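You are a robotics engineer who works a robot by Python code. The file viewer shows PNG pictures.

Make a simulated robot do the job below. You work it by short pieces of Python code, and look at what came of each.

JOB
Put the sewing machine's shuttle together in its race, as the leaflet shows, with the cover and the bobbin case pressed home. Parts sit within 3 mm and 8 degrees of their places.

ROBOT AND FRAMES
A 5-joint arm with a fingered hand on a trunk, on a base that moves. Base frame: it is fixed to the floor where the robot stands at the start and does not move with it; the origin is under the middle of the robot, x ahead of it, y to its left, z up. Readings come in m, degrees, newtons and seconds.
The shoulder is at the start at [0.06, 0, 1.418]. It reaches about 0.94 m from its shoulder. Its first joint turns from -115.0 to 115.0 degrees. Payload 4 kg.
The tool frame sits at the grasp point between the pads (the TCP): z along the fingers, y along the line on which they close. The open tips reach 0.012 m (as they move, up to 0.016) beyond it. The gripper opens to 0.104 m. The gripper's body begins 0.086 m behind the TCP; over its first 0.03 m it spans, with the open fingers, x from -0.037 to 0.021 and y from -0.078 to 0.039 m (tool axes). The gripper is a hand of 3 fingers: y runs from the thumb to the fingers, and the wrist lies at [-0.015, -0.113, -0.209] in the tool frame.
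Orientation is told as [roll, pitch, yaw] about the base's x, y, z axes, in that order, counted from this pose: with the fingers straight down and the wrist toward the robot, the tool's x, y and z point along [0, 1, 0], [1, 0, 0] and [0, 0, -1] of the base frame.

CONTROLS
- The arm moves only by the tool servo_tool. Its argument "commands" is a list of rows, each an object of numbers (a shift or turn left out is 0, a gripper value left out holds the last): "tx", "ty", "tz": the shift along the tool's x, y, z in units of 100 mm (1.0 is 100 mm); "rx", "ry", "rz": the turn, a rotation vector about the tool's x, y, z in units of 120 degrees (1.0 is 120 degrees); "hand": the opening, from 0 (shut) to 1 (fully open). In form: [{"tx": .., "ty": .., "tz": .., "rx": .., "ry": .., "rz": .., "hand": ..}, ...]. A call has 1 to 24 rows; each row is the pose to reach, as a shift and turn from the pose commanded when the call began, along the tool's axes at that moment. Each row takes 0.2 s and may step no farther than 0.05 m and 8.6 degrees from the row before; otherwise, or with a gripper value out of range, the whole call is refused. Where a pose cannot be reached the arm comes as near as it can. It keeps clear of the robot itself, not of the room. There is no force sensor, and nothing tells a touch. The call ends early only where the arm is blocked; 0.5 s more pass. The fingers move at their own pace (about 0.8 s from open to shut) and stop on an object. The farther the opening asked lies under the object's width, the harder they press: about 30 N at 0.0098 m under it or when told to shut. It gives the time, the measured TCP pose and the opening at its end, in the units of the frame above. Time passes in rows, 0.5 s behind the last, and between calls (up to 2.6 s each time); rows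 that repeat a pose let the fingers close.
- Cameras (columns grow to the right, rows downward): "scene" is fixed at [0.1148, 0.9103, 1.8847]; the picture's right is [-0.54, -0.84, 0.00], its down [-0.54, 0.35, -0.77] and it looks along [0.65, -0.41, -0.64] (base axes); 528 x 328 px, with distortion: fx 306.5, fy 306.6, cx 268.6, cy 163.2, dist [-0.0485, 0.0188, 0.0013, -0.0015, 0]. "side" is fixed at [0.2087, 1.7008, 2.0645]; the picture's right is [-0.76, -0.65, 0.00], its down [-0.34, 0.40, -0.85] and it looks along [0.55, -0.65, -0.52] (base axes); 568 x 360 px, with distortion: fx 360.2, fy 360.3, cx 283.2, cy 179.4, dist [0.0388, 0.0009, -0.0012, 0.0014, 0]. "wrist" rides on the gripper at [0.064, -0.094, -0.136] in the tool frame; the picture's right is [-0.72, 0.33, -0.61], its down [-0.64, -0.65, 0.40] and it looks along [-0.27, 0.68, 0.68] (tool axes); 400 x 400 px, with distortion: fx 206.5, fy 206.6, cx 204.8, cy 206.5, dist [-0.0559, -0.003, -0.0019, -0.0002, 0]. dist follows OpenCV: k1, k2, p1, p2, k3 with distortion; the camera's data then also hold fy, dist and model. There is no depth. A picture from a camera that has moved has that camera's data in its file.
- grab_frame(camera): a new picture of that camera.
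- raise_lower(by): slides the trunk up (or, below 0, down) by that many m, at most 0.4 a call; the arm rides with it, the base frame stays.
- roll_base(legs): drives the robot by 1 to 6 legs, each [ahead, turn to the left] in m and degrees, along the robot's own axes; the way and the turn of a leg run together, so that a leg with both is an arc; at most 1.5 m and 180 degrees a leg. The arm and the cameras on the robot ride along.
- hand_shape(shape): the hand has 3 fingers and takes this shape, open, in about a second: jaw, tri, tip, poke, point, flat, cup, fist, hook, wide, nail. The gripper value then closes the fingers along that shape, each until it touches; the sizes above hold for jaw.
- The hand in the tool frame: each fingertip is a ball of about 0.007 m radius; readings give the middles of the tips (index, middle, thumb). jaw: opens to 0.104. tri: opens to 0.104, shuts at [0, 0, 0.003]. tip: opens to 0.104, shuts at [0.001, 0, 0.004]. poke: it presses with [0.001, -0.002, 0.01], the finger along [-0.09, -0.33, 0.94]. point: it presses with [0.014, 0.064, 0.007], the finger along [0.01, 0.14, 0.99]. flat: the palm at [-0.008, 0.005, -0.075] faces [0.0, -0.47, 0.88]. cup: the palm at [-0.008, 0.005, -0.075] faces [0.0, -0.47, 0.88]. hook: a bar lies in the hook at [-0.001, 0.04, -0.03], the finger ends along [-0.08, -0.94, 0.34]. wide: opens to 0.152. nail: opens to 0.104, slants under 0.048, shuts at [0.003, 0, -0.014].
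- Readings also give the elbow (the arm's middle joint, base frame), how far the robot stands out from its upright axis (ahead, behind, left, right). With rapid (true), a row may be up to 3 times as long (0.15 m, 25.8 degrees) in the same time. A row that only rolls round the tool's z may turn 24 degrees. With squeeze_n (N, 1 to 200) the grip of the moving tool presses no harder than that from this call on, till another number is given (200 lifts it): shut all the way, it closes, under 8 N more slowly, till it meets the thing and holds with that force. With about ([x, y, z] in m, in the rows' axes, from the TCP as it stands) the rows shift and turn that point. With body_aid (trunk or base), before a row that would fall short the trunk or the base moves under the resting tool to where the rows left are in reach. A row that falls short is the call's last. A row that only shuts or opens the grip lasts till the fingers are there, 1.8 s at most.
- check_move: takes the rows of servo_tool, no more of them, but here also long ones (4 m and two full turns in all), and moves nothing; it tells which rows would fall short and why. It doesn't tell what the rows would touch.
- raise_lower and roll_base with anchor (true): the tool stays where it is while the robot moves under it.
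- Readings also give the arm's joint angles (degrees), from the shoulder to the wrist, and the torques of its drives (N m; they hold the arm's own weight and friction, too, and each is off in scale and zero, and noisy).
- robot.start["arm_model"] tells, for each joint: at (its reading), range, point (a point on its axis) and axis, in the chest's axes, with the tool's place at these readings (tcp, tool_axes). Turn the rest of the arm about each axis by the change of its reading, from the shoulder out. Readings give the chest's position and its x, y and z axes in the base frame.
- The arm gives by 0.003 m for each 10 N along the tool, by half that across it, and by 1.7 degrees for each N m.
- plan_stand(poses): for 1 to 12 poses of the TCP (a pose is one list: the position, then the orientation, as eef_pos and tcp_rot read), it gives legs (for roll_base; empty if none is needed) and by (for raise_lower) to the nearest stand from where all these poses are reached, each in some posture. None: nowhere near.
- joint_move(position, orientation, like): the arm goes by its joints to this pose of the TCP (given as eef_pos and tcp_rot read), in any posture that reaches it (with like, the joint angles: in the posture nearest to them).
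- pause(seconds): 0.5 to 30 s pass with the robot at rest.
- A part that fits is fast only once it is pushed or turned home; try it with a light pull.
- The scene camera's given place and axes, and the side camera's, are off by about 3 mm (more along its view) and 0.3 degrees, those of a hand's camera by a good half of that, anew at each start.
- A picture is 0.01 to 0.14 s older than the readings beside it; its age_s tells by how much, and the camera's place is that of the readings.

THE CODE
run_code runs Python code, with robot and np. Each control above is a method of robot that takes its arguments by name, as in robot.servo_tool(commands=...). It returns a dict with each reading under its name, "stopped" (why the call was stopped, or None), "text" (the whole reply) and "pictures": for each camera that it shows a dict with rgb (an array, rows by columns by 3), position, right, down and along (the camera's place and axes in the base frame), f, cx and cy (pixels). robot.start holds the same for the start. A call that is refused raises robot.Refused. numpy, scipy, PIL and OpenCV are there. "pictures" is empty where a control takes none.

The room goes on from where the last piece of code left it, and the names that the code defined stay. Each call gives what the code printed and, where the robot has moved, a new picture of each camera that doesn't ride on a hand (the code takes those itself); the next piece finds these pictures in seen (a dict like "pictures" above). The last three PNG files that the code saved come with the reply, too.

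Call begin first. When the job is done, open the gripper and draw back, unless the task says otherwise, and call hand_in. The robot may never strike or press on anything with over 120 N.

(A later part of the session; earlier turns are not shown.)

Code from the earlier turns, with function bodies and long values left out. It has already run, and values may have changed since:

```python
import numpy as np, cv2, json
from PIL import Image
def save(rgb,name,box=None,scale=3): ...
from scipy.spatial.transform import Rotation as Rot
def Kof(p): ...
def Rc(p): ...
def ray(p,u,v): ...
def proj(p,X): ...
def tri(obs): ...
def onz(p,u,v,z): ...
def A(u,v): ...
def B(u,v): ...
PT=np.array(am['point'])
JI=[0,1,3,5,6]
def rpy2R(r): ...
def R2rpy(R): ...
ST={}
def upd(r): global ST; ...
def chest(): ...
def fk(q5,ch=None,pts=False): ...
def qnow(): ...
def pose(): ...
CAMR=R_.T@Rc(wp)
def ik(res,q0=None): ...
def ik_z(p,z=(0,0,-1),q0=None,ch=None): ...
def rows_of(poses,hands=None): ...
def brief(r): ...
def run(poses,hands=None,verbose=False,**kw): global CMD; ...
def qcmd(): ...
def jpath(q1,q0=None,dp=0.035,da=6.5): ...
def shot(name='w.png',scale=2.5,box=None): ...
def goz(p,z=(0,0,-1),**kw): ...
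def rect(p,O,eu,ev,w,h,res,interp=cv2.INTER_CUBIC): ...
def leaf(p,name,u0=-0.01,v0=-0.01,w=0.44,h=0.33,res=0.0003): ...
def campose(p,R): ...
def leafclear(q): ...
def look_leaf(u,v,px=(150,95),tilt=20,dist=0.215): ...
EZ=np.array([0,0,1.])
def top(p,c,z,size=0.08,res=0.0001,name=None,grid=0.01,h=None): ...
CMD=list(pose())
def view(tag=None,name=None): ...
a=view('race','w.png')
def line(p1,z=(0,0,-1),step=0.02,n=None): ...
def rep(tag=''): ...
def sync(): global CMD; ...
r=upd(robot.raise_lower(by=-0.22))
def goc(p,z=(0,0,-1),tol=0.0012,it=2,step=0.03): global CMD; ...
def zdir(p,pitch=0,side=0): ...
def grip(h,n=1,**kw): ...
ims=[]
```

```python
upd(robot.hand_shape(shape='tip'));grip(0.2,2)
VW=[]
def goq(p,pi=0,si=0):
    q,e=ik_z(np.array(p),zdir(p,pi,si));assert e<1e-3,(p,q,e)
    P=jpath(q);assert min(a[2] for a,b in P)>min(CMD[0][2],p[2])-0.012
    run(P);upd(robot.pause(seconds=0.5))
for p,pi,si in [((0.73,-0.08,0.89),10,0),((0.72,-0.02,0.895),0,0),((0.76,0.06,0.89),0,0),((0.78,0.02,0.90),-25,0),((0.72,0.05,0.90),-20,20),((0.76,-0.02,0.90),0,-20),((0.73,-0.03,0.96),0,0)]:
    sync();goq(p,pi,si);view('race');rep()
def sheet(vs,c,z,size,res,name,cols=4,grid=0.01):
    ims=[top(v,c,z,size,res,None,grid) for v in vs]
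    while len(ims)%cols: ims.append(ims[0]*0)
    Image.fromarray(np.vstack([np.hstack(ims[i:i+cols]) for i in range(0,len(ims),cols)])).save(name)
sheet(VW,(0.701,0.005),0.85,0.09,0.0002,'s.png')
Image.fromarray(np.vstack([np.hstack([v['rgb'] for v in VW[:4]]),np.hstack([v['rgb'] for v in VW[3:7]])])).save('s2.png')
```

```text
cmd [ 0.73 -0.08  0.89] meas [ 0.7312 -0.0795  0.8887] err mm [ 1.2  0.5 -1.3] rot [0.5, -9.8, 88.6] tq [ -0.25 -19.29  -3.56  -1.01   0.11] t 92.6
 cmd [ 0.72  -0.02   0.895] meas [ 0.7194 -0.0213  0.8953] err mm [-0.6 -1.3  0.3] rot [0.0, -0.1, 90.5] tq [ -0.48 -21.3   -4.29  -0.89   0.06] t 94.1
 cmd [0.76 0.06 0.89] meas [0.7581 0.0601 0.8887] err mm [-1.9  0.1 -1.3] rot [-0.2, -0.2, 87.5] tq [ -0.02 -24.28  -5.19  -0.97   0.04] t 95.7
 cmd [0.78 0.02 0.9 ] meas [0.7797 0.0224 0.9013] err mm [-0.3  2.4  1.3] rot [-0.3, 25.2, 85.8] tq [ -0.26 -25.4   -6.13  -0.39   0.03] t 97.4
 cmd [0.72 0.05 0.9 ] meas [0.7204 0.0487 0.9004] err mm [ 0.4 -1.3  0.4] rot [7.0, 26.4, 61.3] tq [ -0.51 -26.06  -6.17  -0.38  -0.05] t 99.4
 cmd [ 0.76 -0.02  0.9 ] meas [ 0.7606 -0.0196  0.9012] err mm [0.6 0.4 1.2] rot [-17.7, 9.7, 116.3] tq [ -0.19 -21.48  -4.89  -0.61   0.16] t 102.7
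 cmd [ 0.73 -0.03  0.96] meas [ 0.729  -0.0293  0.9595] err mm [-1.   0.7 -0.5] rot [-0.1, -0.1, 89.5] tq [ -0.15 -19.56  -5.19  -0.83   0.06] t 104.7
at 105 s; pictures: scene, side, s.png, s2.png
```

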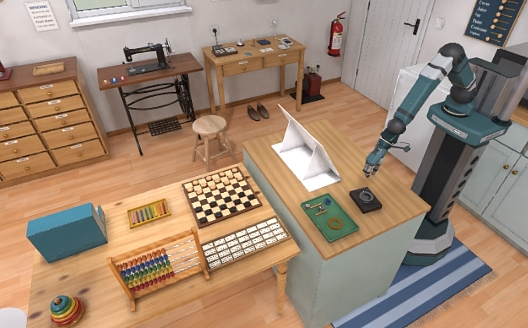

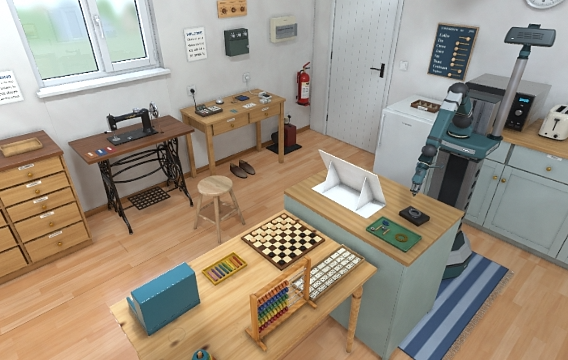

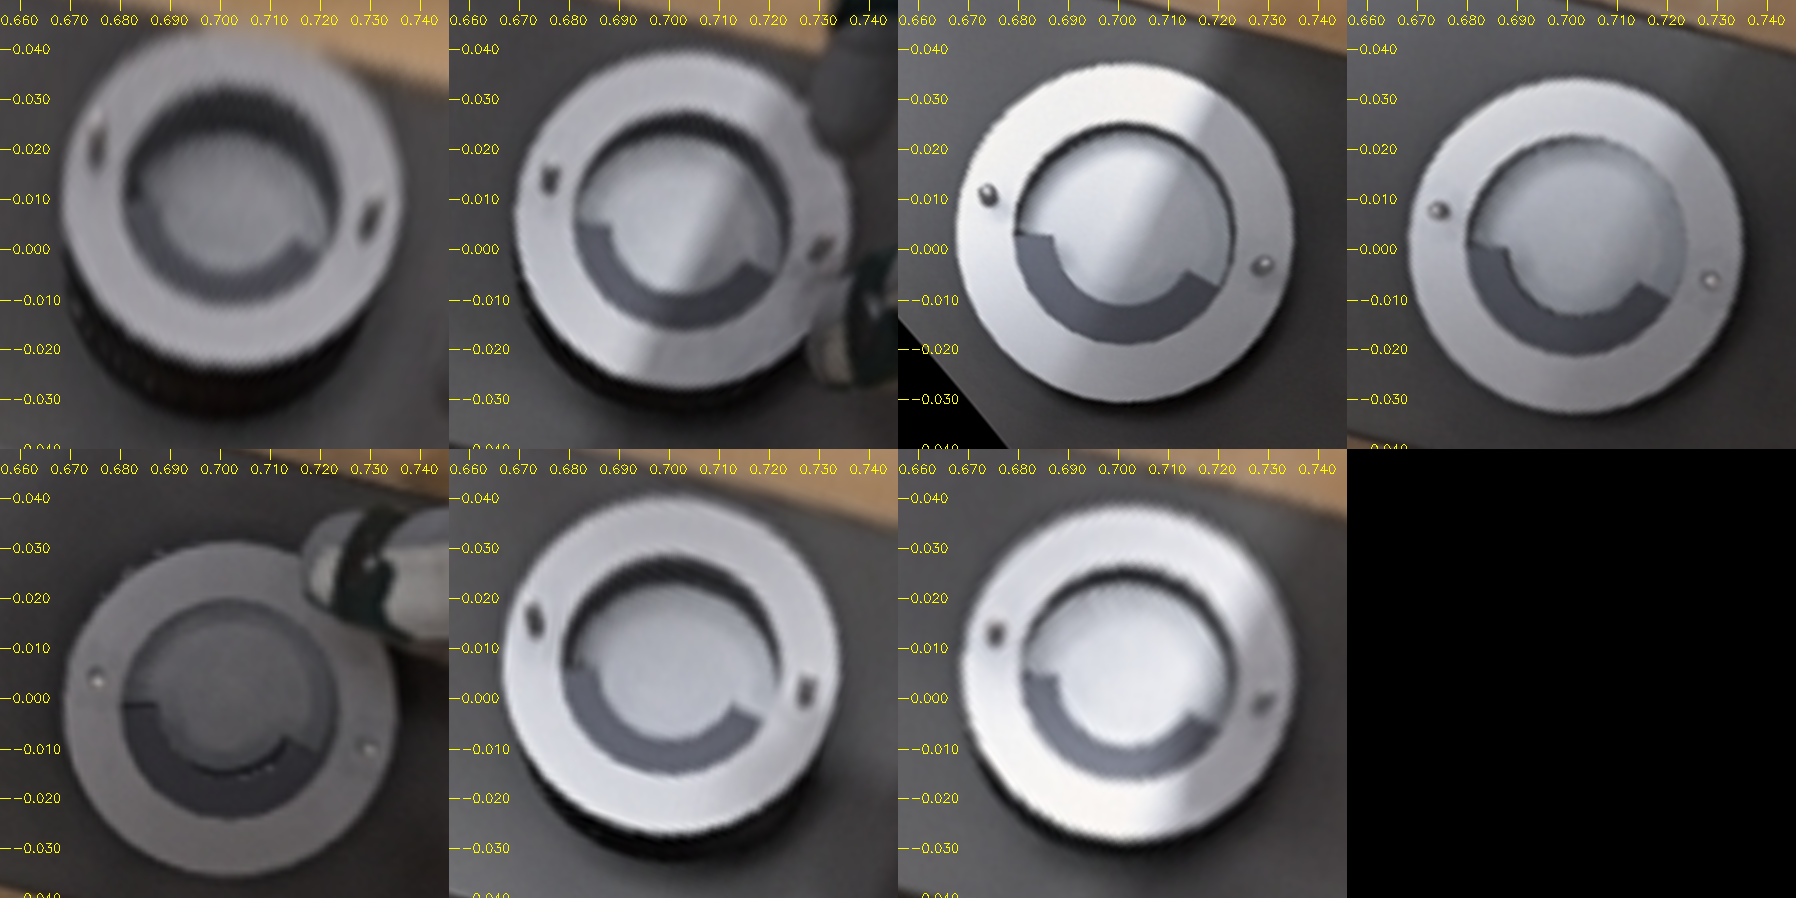

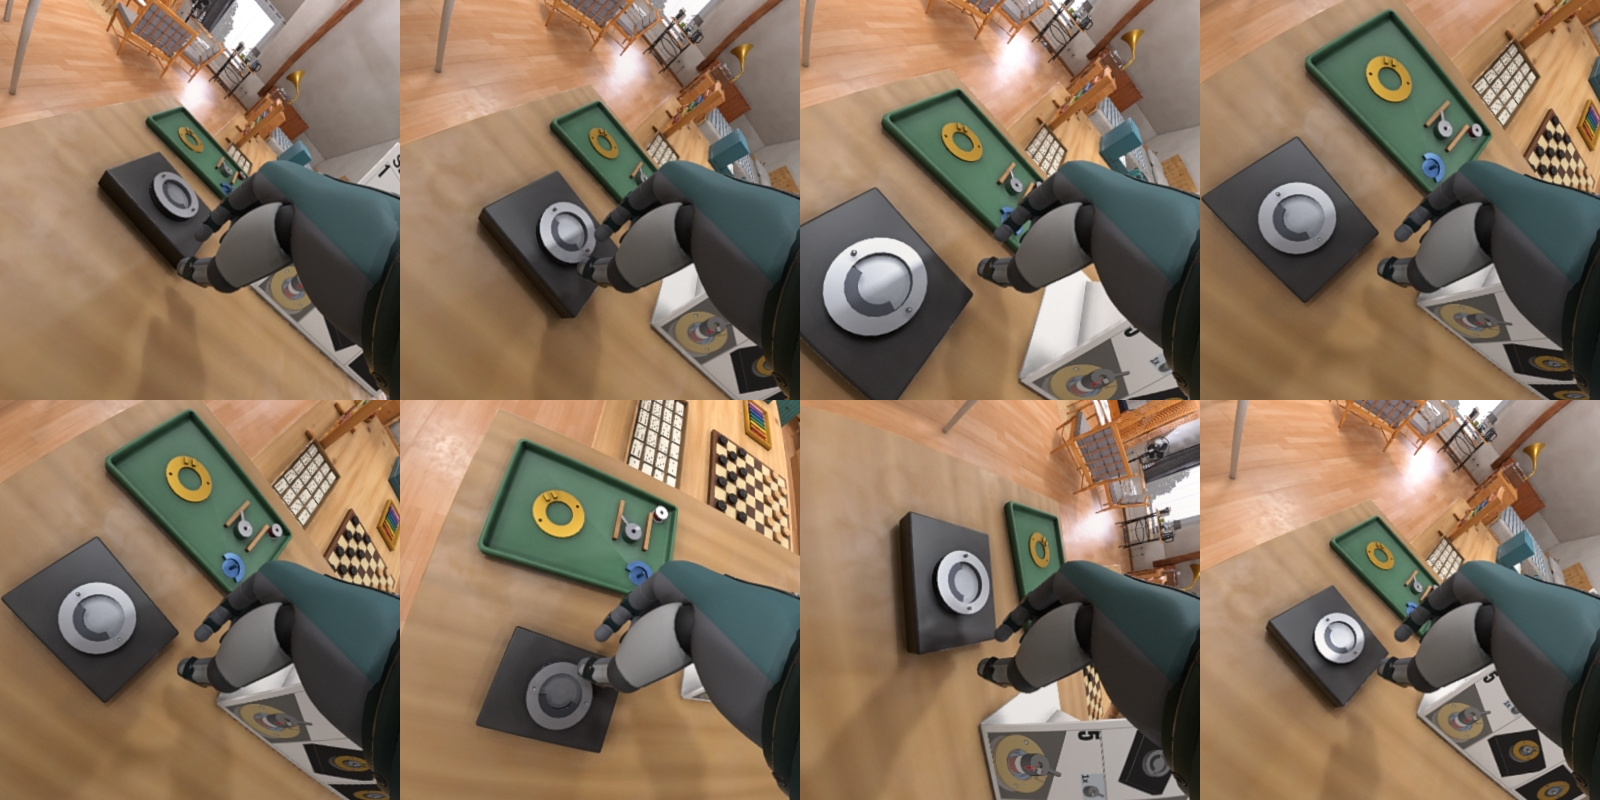

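```python
sync();goq((0.74,-0.05,0.96))
r=upd(robot.roll_base(legs=[[0.045,0]]));print(r['robot x, y, heading'],r['chest position'],r['stopped']);sync()
for p,pi,si in [((0.80,0.06,0.88),0,0),((0.80,0.13,0.885),0,0),((0.80,0.10,0.88),-25,0),((0.79,0.11,0.885),-22,15),((0.79,0.07,0.88),5,-15),((0.73,0.15,0.90),0,0),((0.73,0.10,0.91),-25,0)]:
    q,e=ik_z(np.array(p),zdir(p,pi,si));print(p,q,e)
    if e>1e-3: continue
    sync();goq(p,pi,si);view('tray');rep()
T=[v for v in VW if v['tag']=='tray']
sheet(T,(0.80,0.2),0.828,0.15,0.00025,'s.png',3,0.02)
```

```text
[0.7362, -0.6475, 83.4] [0.736, -0.6451, 1.2021] None
(0.8, 0.06, 0.88) [-0.3142 56.1152 89.3382 -2.468  -0.0066] 6.494804694057166e-14
 cmd [0.8  0.06 0.88] meas [0.7986 0.0554 0.8858] err mm [-1.4 -4.6  5.8] rot [0.1, -0.1, 83.7] tq [ -0.29 -23.03  -4.54  -0.93   0.08] t 109.2
(0.8, 0.13, 0.885) [-0.931  64.7767 69.0707  9.1553 -0.0081] 5.643507883235088e-11
 cmd [0.8   0.13  0.885] meas [0.8014 0.1317 0.8823] err mm [ 1.4  1.7 -2.7] rot [0.0, 0.2, 84.2] tq [ -0.42 -25.19  -5.86  -0.93   0.06] t 110.7
(0.8, 0.1, 0.88) [-0.7249 77.2464 38.9472 51.8072 -0.8627] 8.964820552570529e-11
 cmd [0.8  0.1  0.88] meas [0.8005 0.1016 0.883 ] err mm [0.5 1.6 3. ] rot [-0.2, 24.5, 84.8] tq [  0.07 -26.74  -6.53  -0.41   0.02] t 112.4
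(0.79, 0.11, 0.885) [-0.5803 76.4046 40.1053 51.0691 22.1182] 1.3874091778220965e-08
 cmd [0.79  0.11  0.885] meas [0.7885 0.1109 0.8828] err mm [-1.5  0.9 -2.2] rot [4.9, 26.0, 64.4] tq [ -0.28 -26.43  -6.88  -0.34   0.  ] t 114.1
(0.79, 0.07, 0.88) [ -2.7217  56.911   88.1726  -4.296  -25.4035] 8.520628647090689e-12
 cmd [0.79 0.07 0.88] meas [0.7917 0.0684 0.88  ] err mm [ 1.7 -1.6 -0. ] rot [-15.8, 0.1, 106.2] tq [ -0.44 -22.63  -5.48  -0.76   0.12] t 116.8
(0.73, 0.15, 0.9) [-6.5241 65.9311 63.6439 13.4225 -0.0085] 1.4263423497862249e-09
 cmd [0.73 0.15 0.9 ] meas [0.7277 0.1489 0.9002] err mm [-2.3 -1.1  0.2] rot [-0.1, 0.3, 90.0] tq [ -0.44 -25.54  -6.    -0.93   0.03] t 118.5
(0.73, 0.1, 0.91) [-6.5574 72.8964 42.5506 52.5544 -0.8653] 2.351729921912238e-13
 cmd [0.73 0.1  0.91] meas [0.7311 0.1013 0.9084] err mm [ 1.1  1.3 -1.6] rot [-0.2, 25.2, 90.4] tq [ -0.44 -26.24  -6.9   -0.4    0.02] t 120.1
at 120 s; pictures: scene, side, s.png
```

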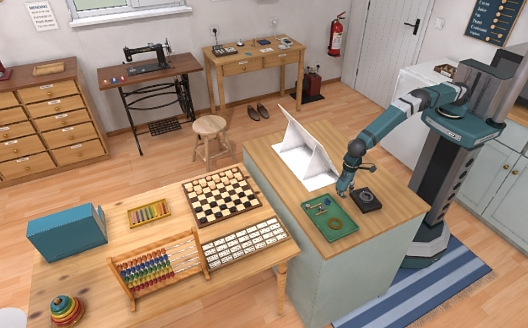

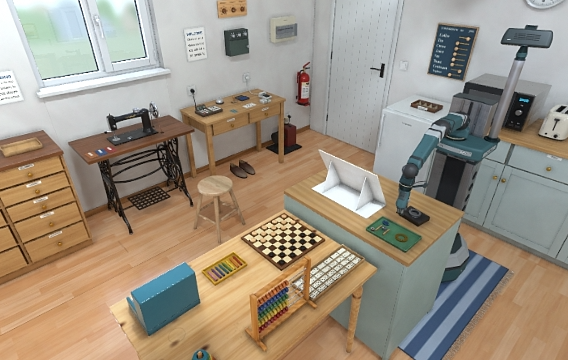

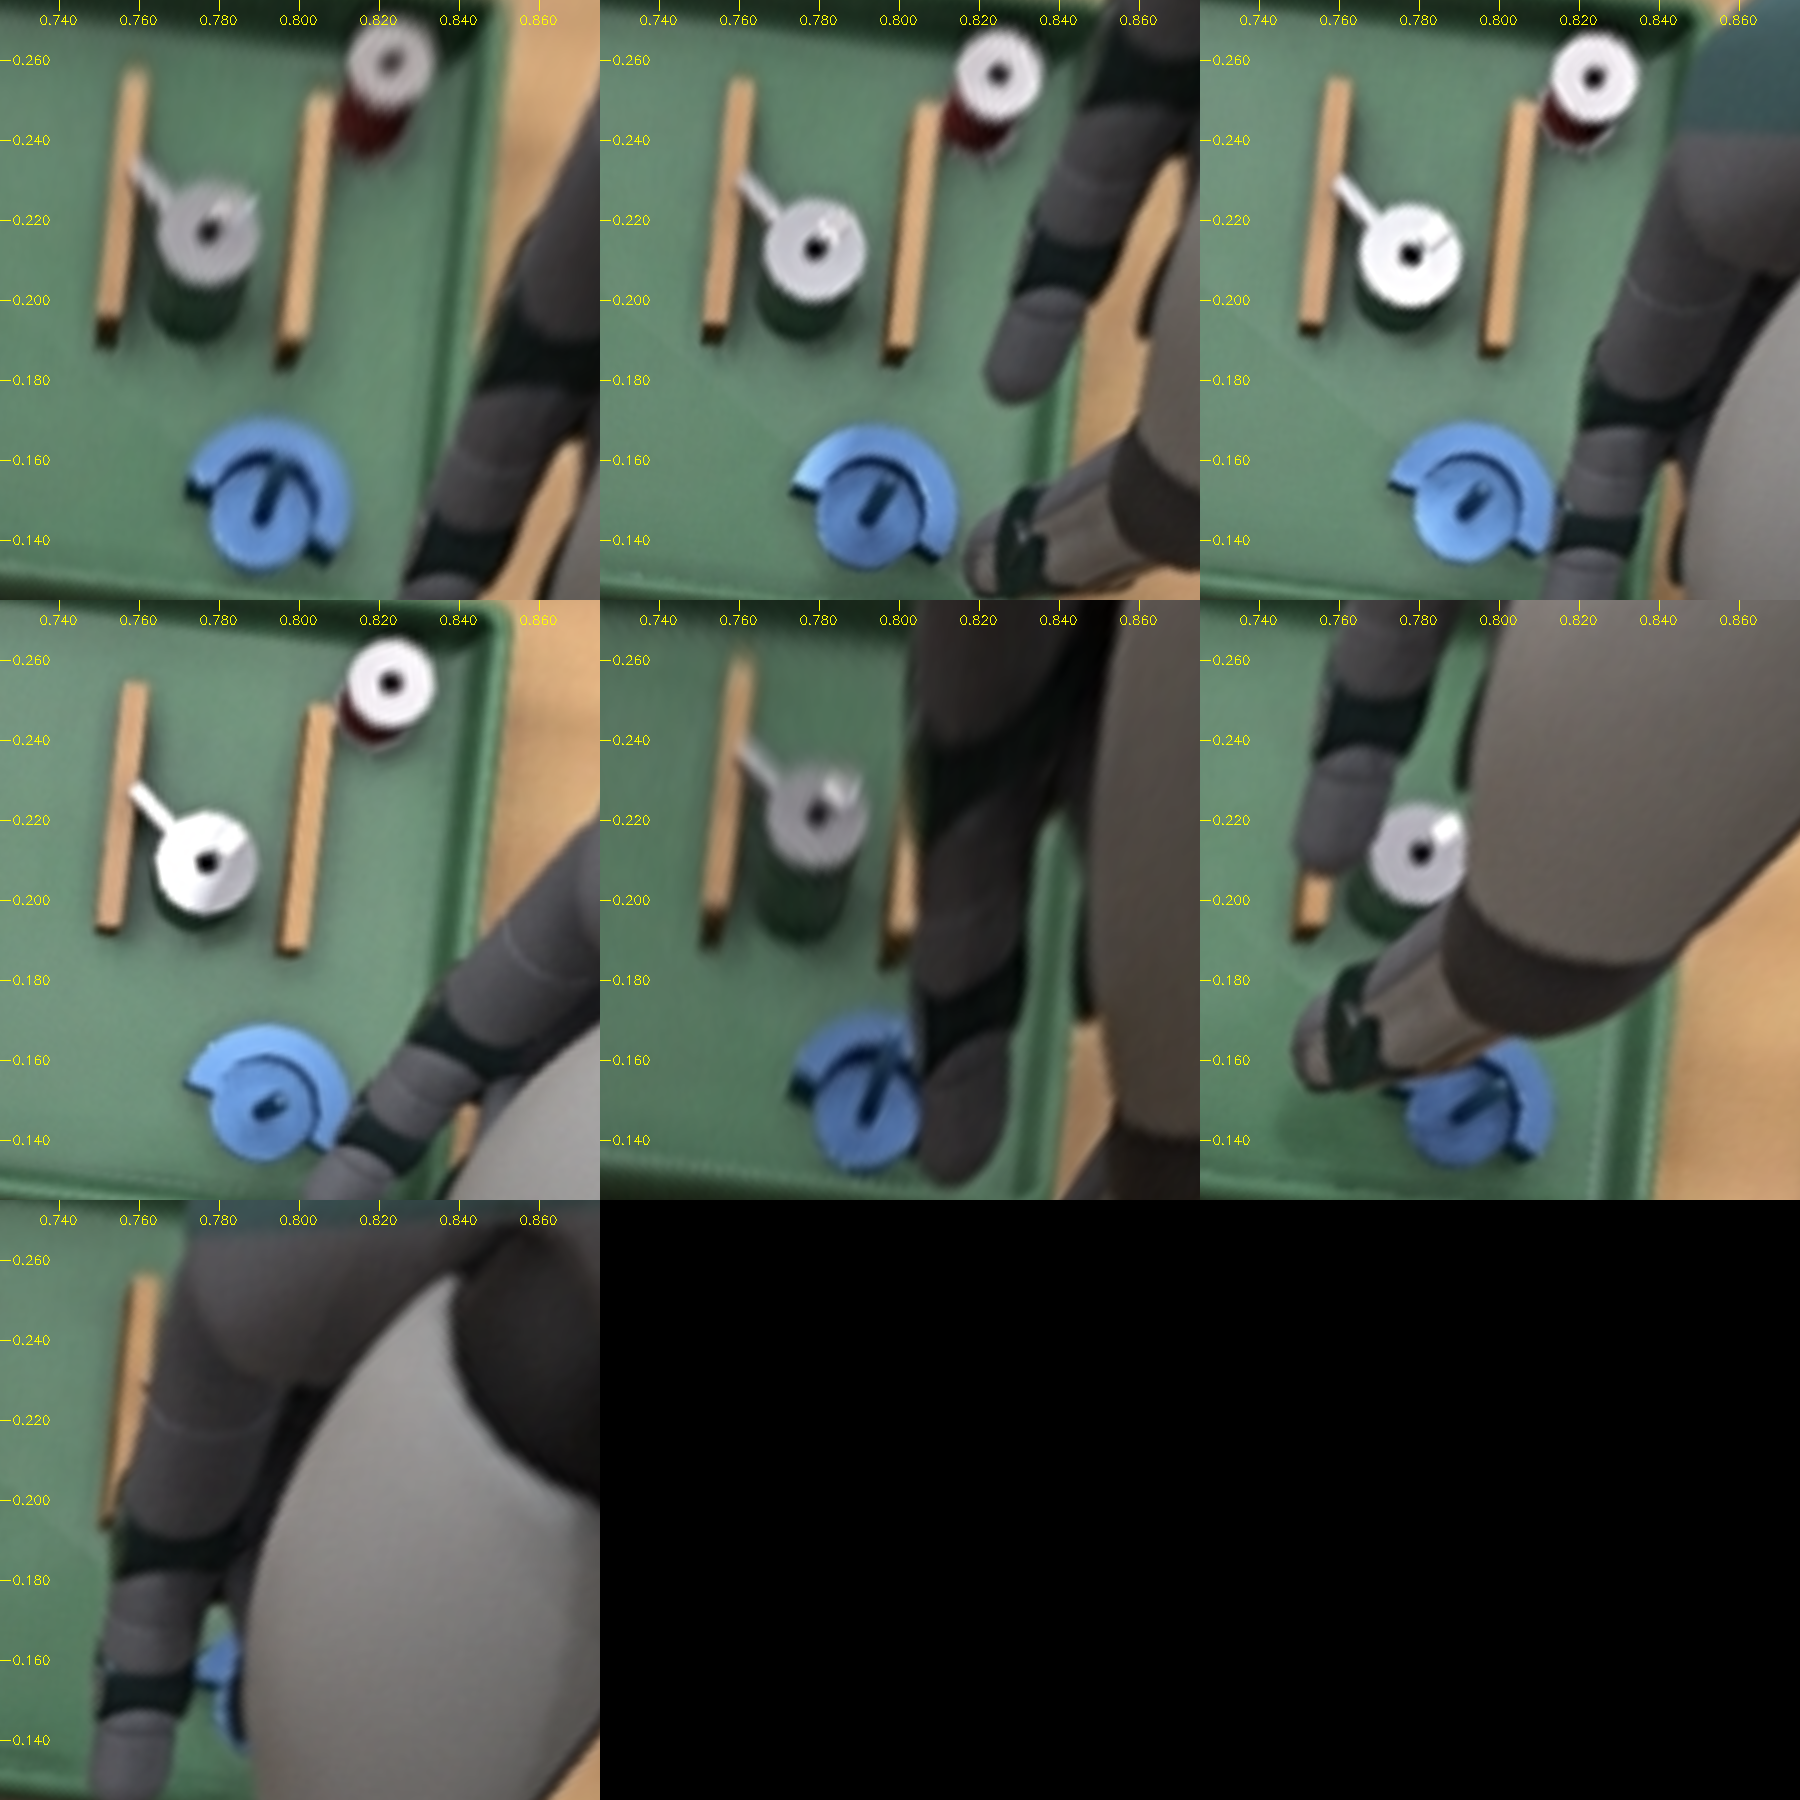

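```python
from scipy.ndimage import map_coordinates, gaussian_filter
from scipy.optimize import least_squares
def pj(v,C,Rm,X):
    c=(X-C)@Rm;x=c[:,0]/c[:,2];y=c[:,1]/c[:,2];k1,k2,p1,p2,k3=v['dist'];r2=x*x+y*y;rad=1+k1*r2+k2*r2*r2
    return np.c_[v['f']*(x*rad+2*p1*x*y+p2*(r2+2*x*x))+v['cx'],v['fy']*(y*rad+p1*(r2+2*y*y)+2*p2*x*y)+v['cy']]
def arc(r,z,a0=0,a1=360,c=(0,0),n=None):
    a=np.radians(a0+(a1-a0)*(np.arange(n)+.5)/n)
    return np.c_[c[0]+r*np.cos(a),c[1]+r*np.sin(a),z+0*a],np.c_[-np.sin(a),np.cos(a),0*a]
def seg(a,b,n,m=0.12):
    a=np.array(a,float);b=np.array(b,float);t=np.linspace(m,1-m,n)[:,None]
    return a+(b-a)*t,np.tile((b-a)/np.linalg.norm(b-a),(n,1))
def pol(r,a,z): return (r*np.cos(np.radians(a)),r*np.sin(np.radians(a)),z)
def sil(r,z0,z1,cl,n,c=(0,0)):
    a=np.arctan2(cl[1]-c[1],cl[0]-c[0]);d=np.hypot(cl[0]-c[0],cl[1]-c[1]);b=np.arccos(min(r/d,1))
    o=[seg((c[0]+r*np.cos(a+s*b),c[1]+r*np.sin(a+s*b),z0),(c[0]+r*np.cos(a+s*b),c[1]+r*np.sin(a+s*b),z1),n,0.2) for s in(1,-1)]
    return np.vstack([o[0][0],o[1][0]]),np.vstack([o[0][1],o[1][1]])
def insec(X,r0,r1,z0,z1,a0=0,a1=360,c=(0,0)):
    x=X[...,0]-c[0];y=X[...,1]-c[1];r=np.hypot(x,y);m=(r>=r0)&(r<r1)&(X[...,2]>z0)&(X[...,2]<z1)
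    if a1-a0<360: m&=((np.degrees(np.arctan2(y,x))-a0)%360<a1-a0)
    return m
def inbox(X,lo,hi): return np.all((X>lo)&(X<hi),-1)
# all in mm; part frames: y = north, z=0 at the reference top face
G=dict(r_R=33.5,r_r=21.7,r_d=7,r_h=13,d_r=14,d_a=15,d_z=0,p_x=28,p_r=1.7,p_h=3.5,b_w=62.5,b_n=37,b_s=60,
 h_R=21,h_r=13,h_D=13,h_h=6,h_t=2,h_a=2,s_r=2.2,s_h=9,
 c_R=33,c_r=17,c_t=2.5,c_hr=2.2,c_hx=28,l_i=3,l_o=8.5,l_a=19,l_b=29,l_h=4,
 o_R=10.5,o_r=2.7,o_h=12,k_R=12.3,k_r=2.7,k_h=14,f_w=2,f_l=28,f_t=2)
def E_race(g,cl):
    w,n_,s_,z=g['b_w'],g['b_n'],g['b_s'],-g['r_h']
    return dict(out=arc(g['r_R'],0,n=72),inn=arc(g['r_r'],0,n=56),floor=arc(g['r_r'],-g['r_d'],10,170,n=24),drv=arc(g['d_r'],g['d_z'],180+g['d_a']+6,360-g['d_a']-6,n=16),
      de1=seg(pol(g['d_r'],-g['d_a'],g['d_z']),pol(g['r_r'],-g['d_a'],g['d_z']),3,.3),de2=seg(pol(g['d_r'],180+g['d_a'],g['d_z']),pol(g['r_r'],180+g['d_a'],g['d_z']),3,.3),
      bn=seg((-w,n_,z),(w,n_,z),30,.05),bs=seg((-w,-s_,z),(w,-s_,z),30,.05),be=seg((w,-s_,z),(w,n_,z),24,.05),bw=seg((-w,-s_,z),(-w,n_,z),24,.05))
def S_race(g,X): return insec(X,g['r_r'],g['r_R'],-g['r_h'],0)|insec(X,0,g['r_R'],-g['r_h'],-g['r_d'])|insec(X,g['d_r'],g['r_r'],-g['r_d'],g['d_z'],180+g['d_a'],360-g['d_a'])
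def E_hook(g,cl):
    a=g['h_a'];zb=-g['h_h']+g['h_t']
    return dict(out=arc(g['h_R'],0,-a+5,180+a-5,n=36),inn=arc(g['h_r'],0,-a+8,180+a-8,n=22),disc=arc(g['h_D'],zb,180+a+12,360-a-12,n=20),
      e1=seg(pol(g['h_r'],-a,0),pol(g['h_R'],-a,0),4,.25),e2=seg(pol(g['h_r'],180+a,0),pol(g['h_R'],180+a,0),4,.25),
      b1=seg(pol(g['h_r'],-a,-g['h_h']),pol(g['h_R'],-a,-g['h_h']),3,.3),b2=seg(pol(g['h_r'],180+a,-g['h_h']),pol(g['h_R'],180+a,-g['h_h']),3,.3),
      foot=arc(g['h_r'],zb,30,150,n=12),stud=sil(g['s_r'],zb,g['s_h'],cl,5))
def S_hook(g,X): return insec(X,g['h_r'],g['h_R'],-g['h_h'],0,-g['h_a'],180+g['h_a'])|insec(X,0,g['h_D'],-g['h_h'],-g['h_h']+g['h_t'])|insec(X,0,g['s_r'],-g['h_h'],g['s_h'])
def E_cover(g,cl):
    return dict(out=arc(g['c_R'],0,n=72),inn=arc(g['c_r'],0,120,420,n=36),h1=arc(g['c_hr'],0,c=(g['c_hx'],0),n=10),h2=arc(g['c_hr'],0,c=(-g['c_hx'],0),n=10),outb=arc(g['c_R'],-g['c_t'],n=48),innb=arc(g['c_r'],-g['c_t'],n=32))
def S_cover(g,X): return insec(X,g['c_r'],g['c_R'],-g['c_t'],0)|inbox(X,(g['l_i'],g['l_a'],0),(g['l_o'],g['l_b'],g['l_h']))|inbox(X,(-g['l_o'],g['l_a'],0),(-g['l_i'],g['l_b'],g['l_h']))
def E_bob(g,cl): return dict(out=arc(g['o_R'],0,n=32),inn=arc(g['o_r'],0,n=10))
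def S_bob(g,X): return insec(X,g['o_r'],g['o_R'],-g['o_h'],0)
def E_case(g,cl):
    return dict(out=arc(g['k_R'],0,108,432,n=36),inn=arc(g['k_r'],0,50,310,n=8),f1=seg((g['f_w'],g['k_R'],0),(g['f_w'],g['f_l'],0),7),f2=seg((-g['f_w'],g['k_R'],0),(-g['f_w'],g['f_l'],0),7),f3=seg((-1,g['f_l'],0),(1,g['f_l'],0),2),bot=arc(g['k_R'],-g['k_h'],n=32),side=sil(g['k_R'],-g['k_h'],0,cl,4))
def S_case(g,X): return insec(X,g['k_r'],g['k_R'],-g['k_h'],0)|inbox(X,(-g['f_w'],10,-g['f_t']),(g['f_w'],g['f_l'],0))
MOD=dict(race=(E_race,S_race),hook=(E_hook,S_hook),cover=(E_cover,S_cover),bob=(E_bob,S_bob),case=(E_case,S_case))
def setpose(g,n,x,y,z,yaw,ax=0,ay=0): g.update({n+'.x':x,n+'.y':y,n+'.z':z,n+'.a':yaw,n+'.tx':ax,n+'.ty':ay})
def PR(g,n): return np.array([g[n+'.x'],g[n+'.y'],g[n+'.z']]),(Rot.from_rotvec([g[n+'.tx'],g[n+'.ty'],0],degrees=True)*Rot.from_euler('z',g[n+'.a']-90,degrees=True)).as_matrix()
for k in 'xyzabc': G['he.'+k]=0.
def cam(g,v):
    """camera pose in mm with the hand-eye and per-view corrections"""
    p,R=v['tcp'];i=v['id']
    d=np.array([g.get(f'v{i}.{k}',0.) for k in 'xyzabc']);h=np.array([g['he.'+k] for k in 'xyzabc'])
    R2=Rot.from_rotvec(d[3:],degrees=True).as_matrix()@R
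    return p*1000+d[:3]+R2@(v['cp']*1000+h[:3]),R2@Rot.from_rotvec(h[3:],degrees=True).as_matrix()@v['cr']
NID=[0]
def prep(v):
    p,R=v['tcp'];v['cp']=R.T@(v['position']-p);v['cr']=R.T@Rc(v);v['id']=NID[0];NID[0]+=1
    v['im']=v['rgb'].astype('f4')
for v in VW: prep(v)
print(np.array([v['cp'] for v in VW])*1000)
print(np.array([Rot.from_matrix(v['cr']@CAMR.T).as_rotvec(degrees=True) for v in VW]))
def tri2(vs,pts,z): 
    return tri([(v,*proj(v,[x,y,z])[0]) for v,(x,y) in zip(vs,pts)])
print('race',tri2(VW[:7],[(.7025,.0105),(.7028,.0058),(.7015,.0032),(.7018,.0008),(.702,-.002),(.7003,.0068),(.7022,.005)],.85))
print('case',tri2(T[:6],[(.7775,.217),(.779,.2127),(.778,.2113),(.777,.2095),(.7797,.2213),(.7803,.2118)],.828))
print('bob',tri2(T[:4],[(.823,.2593),(.825,.2565),(.8237,.2555),(.823,.2543)],.828))
```

```text
[[  64.3604  -94.7072 -136.0571]
 [  64.4135  -92.7064 -134.762 ]
 [  63.6276  -92.6125 -135.647 ]
 [  62.3606  -93.8841 -135.7422]
 [  64.059   -93.121  -135.9929]
 [  65.3417  -93.6567 -135.2462]
 [  63.1432  -94.1211 -135.1749]
 [  64.4065  -92.8684 -134.9501]
 [  62.7198  -94.4944 -135.871 ]
 [  63.9691  -93.3251 -135.1735]
 [  64.1947  -95.1473 -136.1927]
 [  64.3777  -92.7112 -136.6293]
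 [  63.8634  -95.4108 -135.614 ]
 [  64.2126  -94.2599 -137.0092]]
[[ 0.01    0.1678 -0.0344]
 [ 0.1138  0.0491 -0.1216]
 [ 0.0825  0.1145 -0.0499]
 [ 0.0135  0.2395 -0.036 ]
 [ 0.0204  0.0165 -0.1004]
 [ 0.1354  0.1422  0.0215]
 [ 0.0427  0.2068 -0.0054]
 [ 0.068   0.0441 -0.0954]
 [ 0.1008  0.1716  0.0034]
 [ 0.1561  0.1614 -0.0874]
 [-0.1476  0.1768 -0.0875]
 [ 0.2055 -0.0426  0.151 ]
 [ 0.1109  0.1101 -0.1072]
 [ 0.084   0.0676 -0.1295]]
race (array([0.701 , 0.0008, 0.8577]), [0.0003476470018769871, 0.00022280072948080188, 0.0009232036540961139, 0.0012767134665593923, 0.0008123704687103912, 0.0006778731688776963, 0.00015571053571110678])
case (array([0.7758, 0.2053, 0.8372]), [0.0007654331537946128, 0.001071170342532291, 0.00043707682128239854, 0.0006740477469645277, 0.000824984132263975, 0.0005738416422184774])
bob (array([0.821 , 0.2505, 0.8338]), [0.000951476929064539, 0.0011801875124172274, 0.00028959938292236925, 0.0004007387358156075])
at 120 s; pictures: none, as the robot has not moved
```

```python
CP=np.mean([v['cp'] for v in VW],0);CR=Rot.from_matrix([v['cr'] for v in VW]).mean().as_matrix()
def prep(v):
    v['rd']=v.get('rd',v['tcp']);R=Rc(v)@CR.T;v['tcp']=(v['position']-R@CP,R);v['cp']=CP;v['cr']=CR
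    if 'id' not in v: v['id']=NID[0];NID[0]+=1
    v['im']=v['rgb'].astype('f4')
    m=np.zeros((400,400),np.uint8)
    cv2.fillPoly(m,[np.array([(400,190),(325,170),(275,158),(260,163),(245,178),(246,203),(225,225),(212,255),(206,280),(225,303),(295,280),(335,330),(365,370),(385,400),(400,400)])],1)
    ft=v['ft'];cf=lambda f:pj(v,CP*1000,CR,np.array([f])*1000)[0].astype(int)
    for f,base in((ft[0],(258,180)),(ft[1],(262,200)),(ft[2],(225,280))):
        if f[2]>-0.03: cv2.line(m,tuple(map(int,cf(f))),base,1,v.get('mw',27))
    v['mask']=m
for v in VW: prep(v)
def edges(g,v,n):
    C,Rm=cam(g,v);o,R=PR(g,n);cl=R.T@(C-o);E=MOD[n][0](g,cl);return E,C,Rm,o,R
def visible(g,v,X,names):
    C,Rm=cam(g,v);d=C-X;d/=np.linalg.norm(d,axis=1)[:,None]
    Y=X[:,None]+d[:,None]*np.arange(0.4,45,0.4)[None,:,None];vis=np.ones(len(X),bool)
    for m in names:
        o,R=PR(g,m);vis&=~MOD[m][1](g,(Y-o)@R).any(1)
    return vis
SS=np.arange(-6,6.01,0.25)
def measure(g,v,names,search,skip=(),thr=6,occ=None):
    out=[]
    for n in names:
        E,C,Rm,o,R=edges(g,v,n);keys=list(E)
        X=np.vstack([E[k][0] for k in keys])@R.T+o;Tn=np.vstack([E[k][1] for k in keys])@R.T
        lab=np.concatenate([[k]*len(E[k][0]) for k in keys])
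        ok=visible(g,v,X,occ or names)&(((X-C)@Rm)[:,2]>30)&~np.isin(lab,[s.split('.')[1] for s in skip if s.startswith(n+'.')])
        u=pj(v,C,Rm,X);t=pj(v,C,Rm,X+0.1*Tn)-u;t/=np.linalg.norm(t,axis=1)[:,None]+1e-12;nn=np.c_[-t[:,1],t[:,0]]
        ok&=(u.min(1)>6)&(u.max(1)<393);ui=np.clip(np.round(u).astype(int),0,399);ok&=v['mask'][ui[:,1],ui[:,0]]==0
        idx=np.where(ok)[0]
        if not len(idx): continue
        prof=0
        for w_ in(-.6,0,.6):
            Pn=u[idx,None]+nn[idx,None]*SS[None,:,None]+t[idx,None]*w_
            prof=prof+cv2.remap(v['im'],Pn[...,0].astype('f4'),Pn[...,1].astype('f4'),cv2.INTER_CUBIC)/3
        gr=np.linalg.norm(prof[:,4:]-prof[:,:-4],axis=2)/np.sqrt(3);ss=SS[2:-2]
        I=[];U=[];N=[];W=[]
        for j,i in enumerate(idx):
            gg=gr[j];pk=np.where((gg[1:-1]>=gg[:-2])&(gg[1:-1]>gg[2:])&(np.abs(ss[1:-1])<=search)&(gg[1:-1]>thr))[0]+1
            if not len(pk): continue
            k=pk[np.argmax(gg[pk]*np.exp(-.5*(ss[pk]/search)**2))]
            k0,k1=max(k-3,0),min(k+4,len(gg));wv=np.maximum(gg[k0:k1]-0.7*gg[k],0);sp=(wv*ss[k0:k1]).sum()/wv.sum()
            I.append(i);U.append(u[i]+nn[i]*sp);N.append(nn[i]);W.append(min(1,gg[k]/25))
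        if I: out.append(dict(v=v,n=n,I=np.array(I),U=np.array(U),N=np.array(N),W=np.array(W),lab=lab[I]))
    return out
def resid(g,m):
    E,C,Rm,o,R=edges(g,m['v'],m['n']);X=np.vstack([e[0] for e in E.values()])[m['I']]@R.T+o
    return ((pj(m['v'],C,Rm,X)-m['U'])*m['N']).sum(1)
def fit(g,jobs,free,searches=(3,2,1.2,1.2),skip=(),sig=0.3,mean=None,verbose=True,extra=None):
    """jobs: list of (view,names); free: name->prior sigma"""
    keys=list(free);mu=np.array([(mean or {}).get(k,0. if k[0]=='v' and k[1].isdigit() else g.get(k,0.)) for k in keys]);sg=np.array([free[k] for k in keys])
    for k in keys: g.setdefault(k,0.)
    for se in searches:
        M=[m for v,names in jobs for m in measure(g,v,names,se,skip)]
        for it in range(3):
            x=np.array([g[k] for k in keys]);H=np.diag(1/sg**2);b=-(x-mu)/sg**2;allr=[]
            for m in M:
                r=resid(g,m);allr.append(r);w=m['W']/(1+(r/(0.3*se))**2)/sig**2
                rel=[j for j,k in enumerate(keys) if k.startswith(f"v{m['v']['id']}.") or k.startswith('he.') or k.startswith(m['n']+'.') or ('_' in k and k[0] in PFX[m['n']])]
                J=np.zeros((len(r),len(rel)))
                for c,j in enumerate(rel):
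                    k=keys[j];g[k]+=0.01;J[:,c]=(resid(g,m)-r)/0.01;g[k]-=0.01
                H[np.ix_(rel,rel)]+=J.T@(J*w[:,None]);b[rel]-=J.T@(w*r)
            dx=np.linalg.solve(H,b)
            for k,d in zip(keys,dx): g[k]+=float(d)
    sd=dict(zip(keys,np.sqrt(np.diag(np.linalg.inv(H)))))
    if verbose:
        r=np.concatenate(allr);print('n',len(r),'med|r|',round(float(np.median(np.abs(r))),3))
        print(', '.join(f'{k}={g[k]:.2f}±{sd[k]:.2f}' for k in keys if not(k[0]=='v' and k[1].isdigit())))
    return M,sd
PFX=dict(race='rdpb',hook='hs',cover='cl',bob='o',case='kf')
def vfree(vs,sp=0.7,sa=0.1): return {f"v{v['id']}.{k}":(sp if k in 'xyz' else sa) for v in vs for k in 'xyzabc'}
def overlay(g,v,names,center,half=50,sc=6,M=None,extra=None,dots=True):
    C,Rm=cam(g,v);c=np.round(pj(v,C,Rm,np.array([center],float))[0]).astype(int);x0,y0=c-half
    pad=cv2.copyMakeBorder(v['rgb'],400,400,400,400,0);im=cv2.resize(pad[y0+400:y0+400+2*half,x0+400:x0+400+2*half],None,fx=sc,fy=sc,interpolation=cv2.INTER_CUBIC)
    def dot(u,col):
        for a in (u-[x0,y0]+.5)*sc-.5: cv2.circle(im,(int(round(a[0])),int(round(a[1]))),1,col,-1)
    cols=dict(race=(255,0,0),hook=(255,255,0),cover=(0,255,255),bob=(0,255,0),case=(255,0,255))
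    if dots:
      for n in names:
        E,C,Rm,o,R=edges(g,v,n);X=np.vstack([e[0] for e in E.values()])
        if n=='race': X=np.vstack([X]+[arc(g['p_r'],g['p_h'],c=(s_*g['p_x'],0),n=6)[0] for s_ in(1,-1)])
        if n=='hook': X=np.vstack([X,arc(g['s_r'],g['s_h'],n=8)[0]])
        if n=='cover': X=np.vstack([X]+[[(s_*a,b,g['l_h'])] for s_ in(1,-1) for a in(g['l_i'],g['l_o']) for b in(g['l_a'],g['l_b'])])
        X=X@R.T+o;dot(pj(v,C,Rm,X[visible(g,v,X,names)]),cols[n])
    if extra is not None: dot(pj(v,C,Rm,extra),(255,255,255))
    return im
def tile(ims,name,cols=3):
    ims=list(ims)
    while len(ims)%cols: ims.append(ims[0]*0)
    Image.fromarray(np.vstack([np.hstack(ims[i:i+cols]) for i in range(0,len(ims),cols)])).save(name)
setpose(G,'race',701,0.8,857.7,75.5);G.update(r_R=32.2,r_r=21,p_x=27,d_r=13.5)
RV=VW[:7]
fit(G,[(v,['race']) for v in RV],{**vfree(RV),'race.x':5,'race.y':5,'race.z':5,'r_R':2,'r_r':2},skip=['race.'+k for k in('floor','drv','de1','de2','bn','bs','be','bw')]);
for (u,v_) in [(152,108),(908,305),(768,878),(10,682)]:
    o,R=PR(G,'race');X=np.array([0.707-0.08+u*0.00016,-0.003+0.08-v_*0.00016,0.85]);uv=proj(a,X)[0]
    print([np.round(R.T@(onz(a,*uv,z)*1000-o),1) for z in(0.842,0.845)])
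tile([overlay(G,v,['race'],PR(G,'race')[0],100,3) for v in RV[:6]],'o.png')
```

```text
n 860 med|r| 0.088
race.x=700.98±0.28, race.y=0.82±0.36, race.z=857.81±0.63, r_R=32.09±0.10, r_r=21.15±0.07
[array([-66.3,  51.4, -15.8]), array([-65. ,  48.9, -12.8])]
[array([ 63.9,  51.2, -15.8]), array([ 63.3,  48.6, -12.8])]
[array([ 65.2, -47.1, -15.8]), array([ 64.6, -48.2, -12.8])]
[array([-65.3, -47.1, -15.8]), array([-64. , -48.2, -12.8])]
at 120 s; pictures: o.png
```

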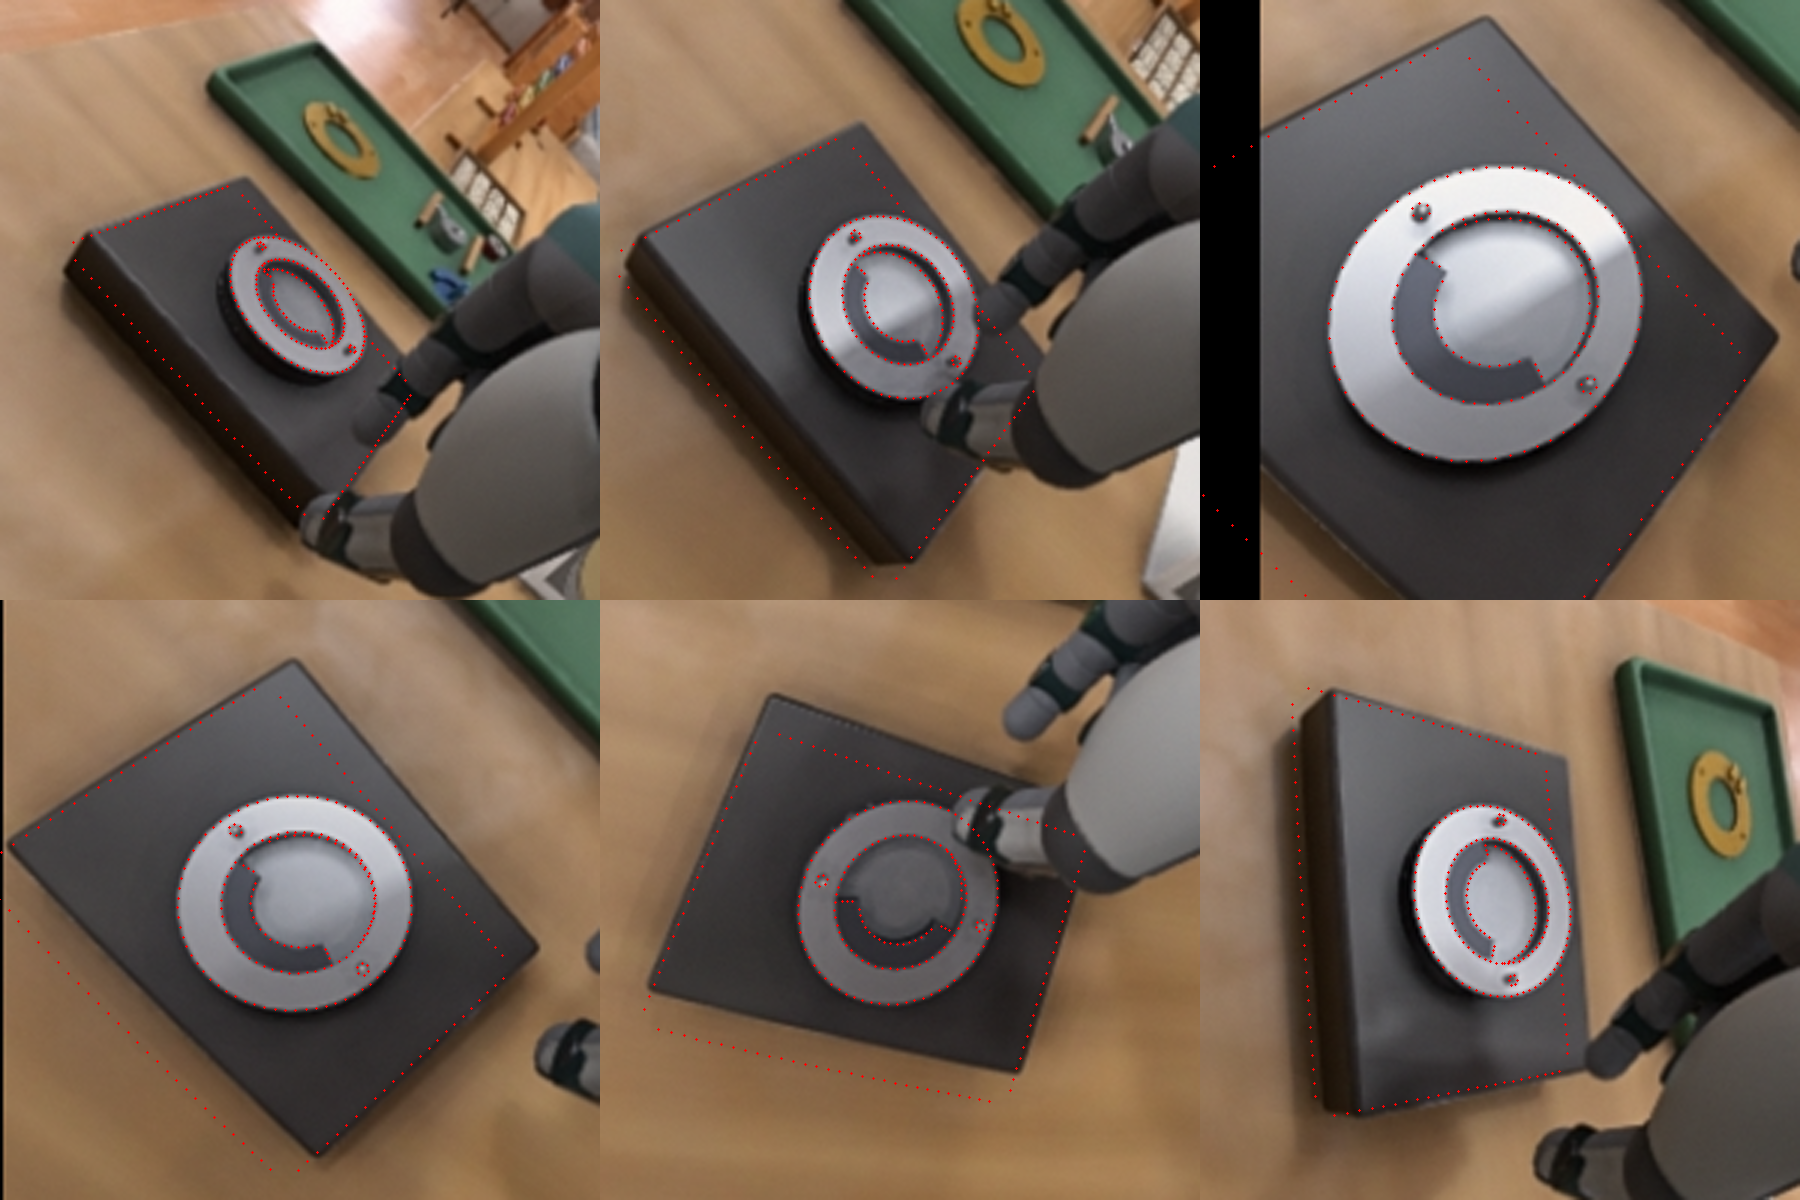

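```python
G.update(b_w=64,b_n=48.3,b_s=48.3,r_h=12.3)
setpose(G,'hook',791,148,830.5,62);setpose(G,'cover',679,209,826,127);setpose(G,'bob',821,250.5,834.5,90);setpose(G,'case',775.8,205.3,837.5,135)
G.update(c_R=32,c_r=16.5,c_hx=27,h_R=20.5,k_R=12,o_R=10.3)
ALL=['race','hook','cover','bob','case']
f={**vfree(VW),'race.x':5,'race.y':5,'race.z':5,'race.a':3,'r_R':2,'r_r':2,'b_w':2,'b_n':2,'b_s':2,'r_h':2,'r_d':2,'d_r':2,'d_z':2,'d_a':5}
for n in ALL[1:]: f.update({n+'.x':5,n+'.y':5,n+'.z':5})
f.update({'hook.a':5,'cover.a':5,'case.a':5})
f.update({k:1.5 for k in 'h_R h_r h_D c_R c_r o_R k_R'.split()})
sk=['cover.outb','cover.innb','case.bot','case.side','hook.b1','hook.b2','hook.foot','hook.stud','hook.disc']
M,sd=fit(G,[(v,ALL) for v in VW],f,searches=(3,2,1.5),skip=sk)
f.update({k:1.5 for k in 'h_h h_t s_r c_t c_hr c_hx o_r k_r k_h f_w f_l'.split()});f['h_a']=4
f.update({'he.'+k:(2 if k in 'xyz' else 0.2) for k in 'xyzabc'})
M,sd=fit(G,[(v,ALL) for v in VW],f,searches=(1.5,1.2,1.0),skip=['cover.outb','cover.innb'])
D=np.array([[G[f"v{v['id']}.{k}"] for k in 'xyzabc'] for v in VW]);print(np.round(D,2))
print(np.round([v['tcp'][0]*1000+d[:3]-v['rd'][0]*1000 for v,d in zip(VW,D)],2))
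tile([overlay(G,v,ALL,PR(G,'hook')[0],33,9) for v in T[:3]]+[overlay(G,v,ALL,PR(G,'case')[0]*.6+PR(G,'bob')[0]*.4,50,6)[:594,:594] for v in T[1:3]]+[overlay(G,T[6],ALL,PR(G,'cover')[0],50,6)[:594,:594]],'o.png')
```

```text
n 5843 med|r| 0.122
race.x=700.88±0.19, race.y=0.89±0.19, race.z=856.49±0.30, race.a=75.61±0.03, r_R=32.29±0.04, r_r=21.32±0.03, b_w=64.65±0.09, b_n=49.48±0.07, b_s=49.15±0.07, r_h=11.85±0.05, r_d=6.67±0.07, d_r=13.53±0.03, d_z=-0.88±0.06, d_a=14.70±0.12, hook.x=793.01±0.24, hook.y=149.54±0.30, hook.z=827.71±0.35, cover.x=677.46±0.20, cover.y=211.52±0.35, cover.z=826.14±0.33, bob.x=822.08±0.30, bob.y=252.64±0.46, bob.z=833.04±0.41, case.x=776.65±0.23, case.y=207.73±0.35, case.z=835.46±0.34, hook.a=69.41±0.39, cover.a=126.81±0.11, case.a=136.13±0.19, h_R=21.10±0.07, h_r=13.53±0.07, h_D=13.00±1.50, c_R=32.31±0.04, c_r=16.97±0.03, o_R=10.46±0.04, k_R=12.15±0.03
n 6308 med|r| 0.096
race.x=700.55±0.72, race.y=1.59±0.62, race.z=857.62±0.76, race.a=75.77±0.09, r_R=31.96±0.08, r_r=21.09±0.05, b_w=64.35±0.16, b_n=49.52±0.13, b_s=49.36±0.13, r_h=12.89±0.07, r_d=6.62±0.07, d_r=13.42±0.04, d_z=-0.81±0.06, d_a=14.84±0.13, hook.x=791.45±0.69, hook.y=148.78±0.63, hook.z=829.43±0.77, cover.x=677.09±0.77, cover.y=209.89±0.72, cover.z=827.17±0.77, bob.x=819.95±0.76, bob.y=250.73±0.79, bob.z=834.42±0.81, case.x=775.15±0.71, case.y=206.32±0.70, case.z=836.68±0.78, hook.a=70.72±0.32, cover.a=126.99±0.13, case.a=136.82±0.24, h_R=20.76±0.08, h_r=13.22±0.07, h_D=12.21±0.08, c_R=31.92±0.08, c_r=16.77±0.05, o_R=10.33±0.05, k_R=11.97±0.04, h_h=5.53±0.15, h_t=1.03±0.18, s_r=2.34±0.05, c_t=2.50±1.50, c_hr=1.83±0.03, c_hx=26.37±0.08, o_r=2.42±0.07, k_r=2.38±0.06, k_h=13.03±0.09, f_w=2.11±0.06, f_l=25.22±0.16, h_a=1.49±0.44, he.x=1.06±0.74, he.y=1.41±0.71, he.z=0.83±0.84, he.a=0.06±0.05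, he.b=-0.29±0.04, he.c=-0.08±0.09
[[ 0.23 -0.35  0.69 -0.1   0.01 -0.02]
 [ 0.14 -0.26  0.51  0.01 -0.05 -0.06]
 [-0.04 -1.28 -0.57 -0.04 -0.07 -0.06]
 [-1.48  0.04  0.19  0.02  0.07 -0.05]
 [-0.38  0.31 -0.26  0.12  0.06  0.02]
 [ 0.82  0.44  0.8  -0.07  0.02 -0.02]
 [-0.35 -0.02 -0.31 -0.03 -0.12  0.01]
 [ 0.48 -0.15  0.59  0.03  0.05 -0.09]
 [-0.9   0.88  0.15 -0.04  0.01  0.02]
 [ 0.17  0.35  0.05  0.01 -0.06  0.06]
 [ 0.75  0.58 -0.13 -0.07 -0.01  0.03]
 [ 0.05 -0.03 -0.18 -0.    0.06  0.05]
 [ 0.77  0.44 -0.3   0.03 -0.02  0.05]
 [-0.14 -0.86 -1.35  0.1  -0.02  0.03]]
[[-0.32 -1.18  0.93]
 [-0.31  0.8  -0.44]
 [ 0.32 -0.14 -0.65]
 [-0.18 -0.04  0.17]
 [ 0.15  1.12 -0.22]
 [-0.05 -0.29 -0.16]
 [ 0.29 -0.34 -0.91]
 [ 0.21  0.86 -0.09]
 [ 0.17 -0.07  0.19]
 [-0.03  0.35 -0.75]
 [ 0.23  0.43  0.94]
 [-0.09  0.48  0.72]
 [ 0.75 -1.22 -0.45]
 [-0.45 -0.67  0.02]]
at 120 s; pictures: o.png
```

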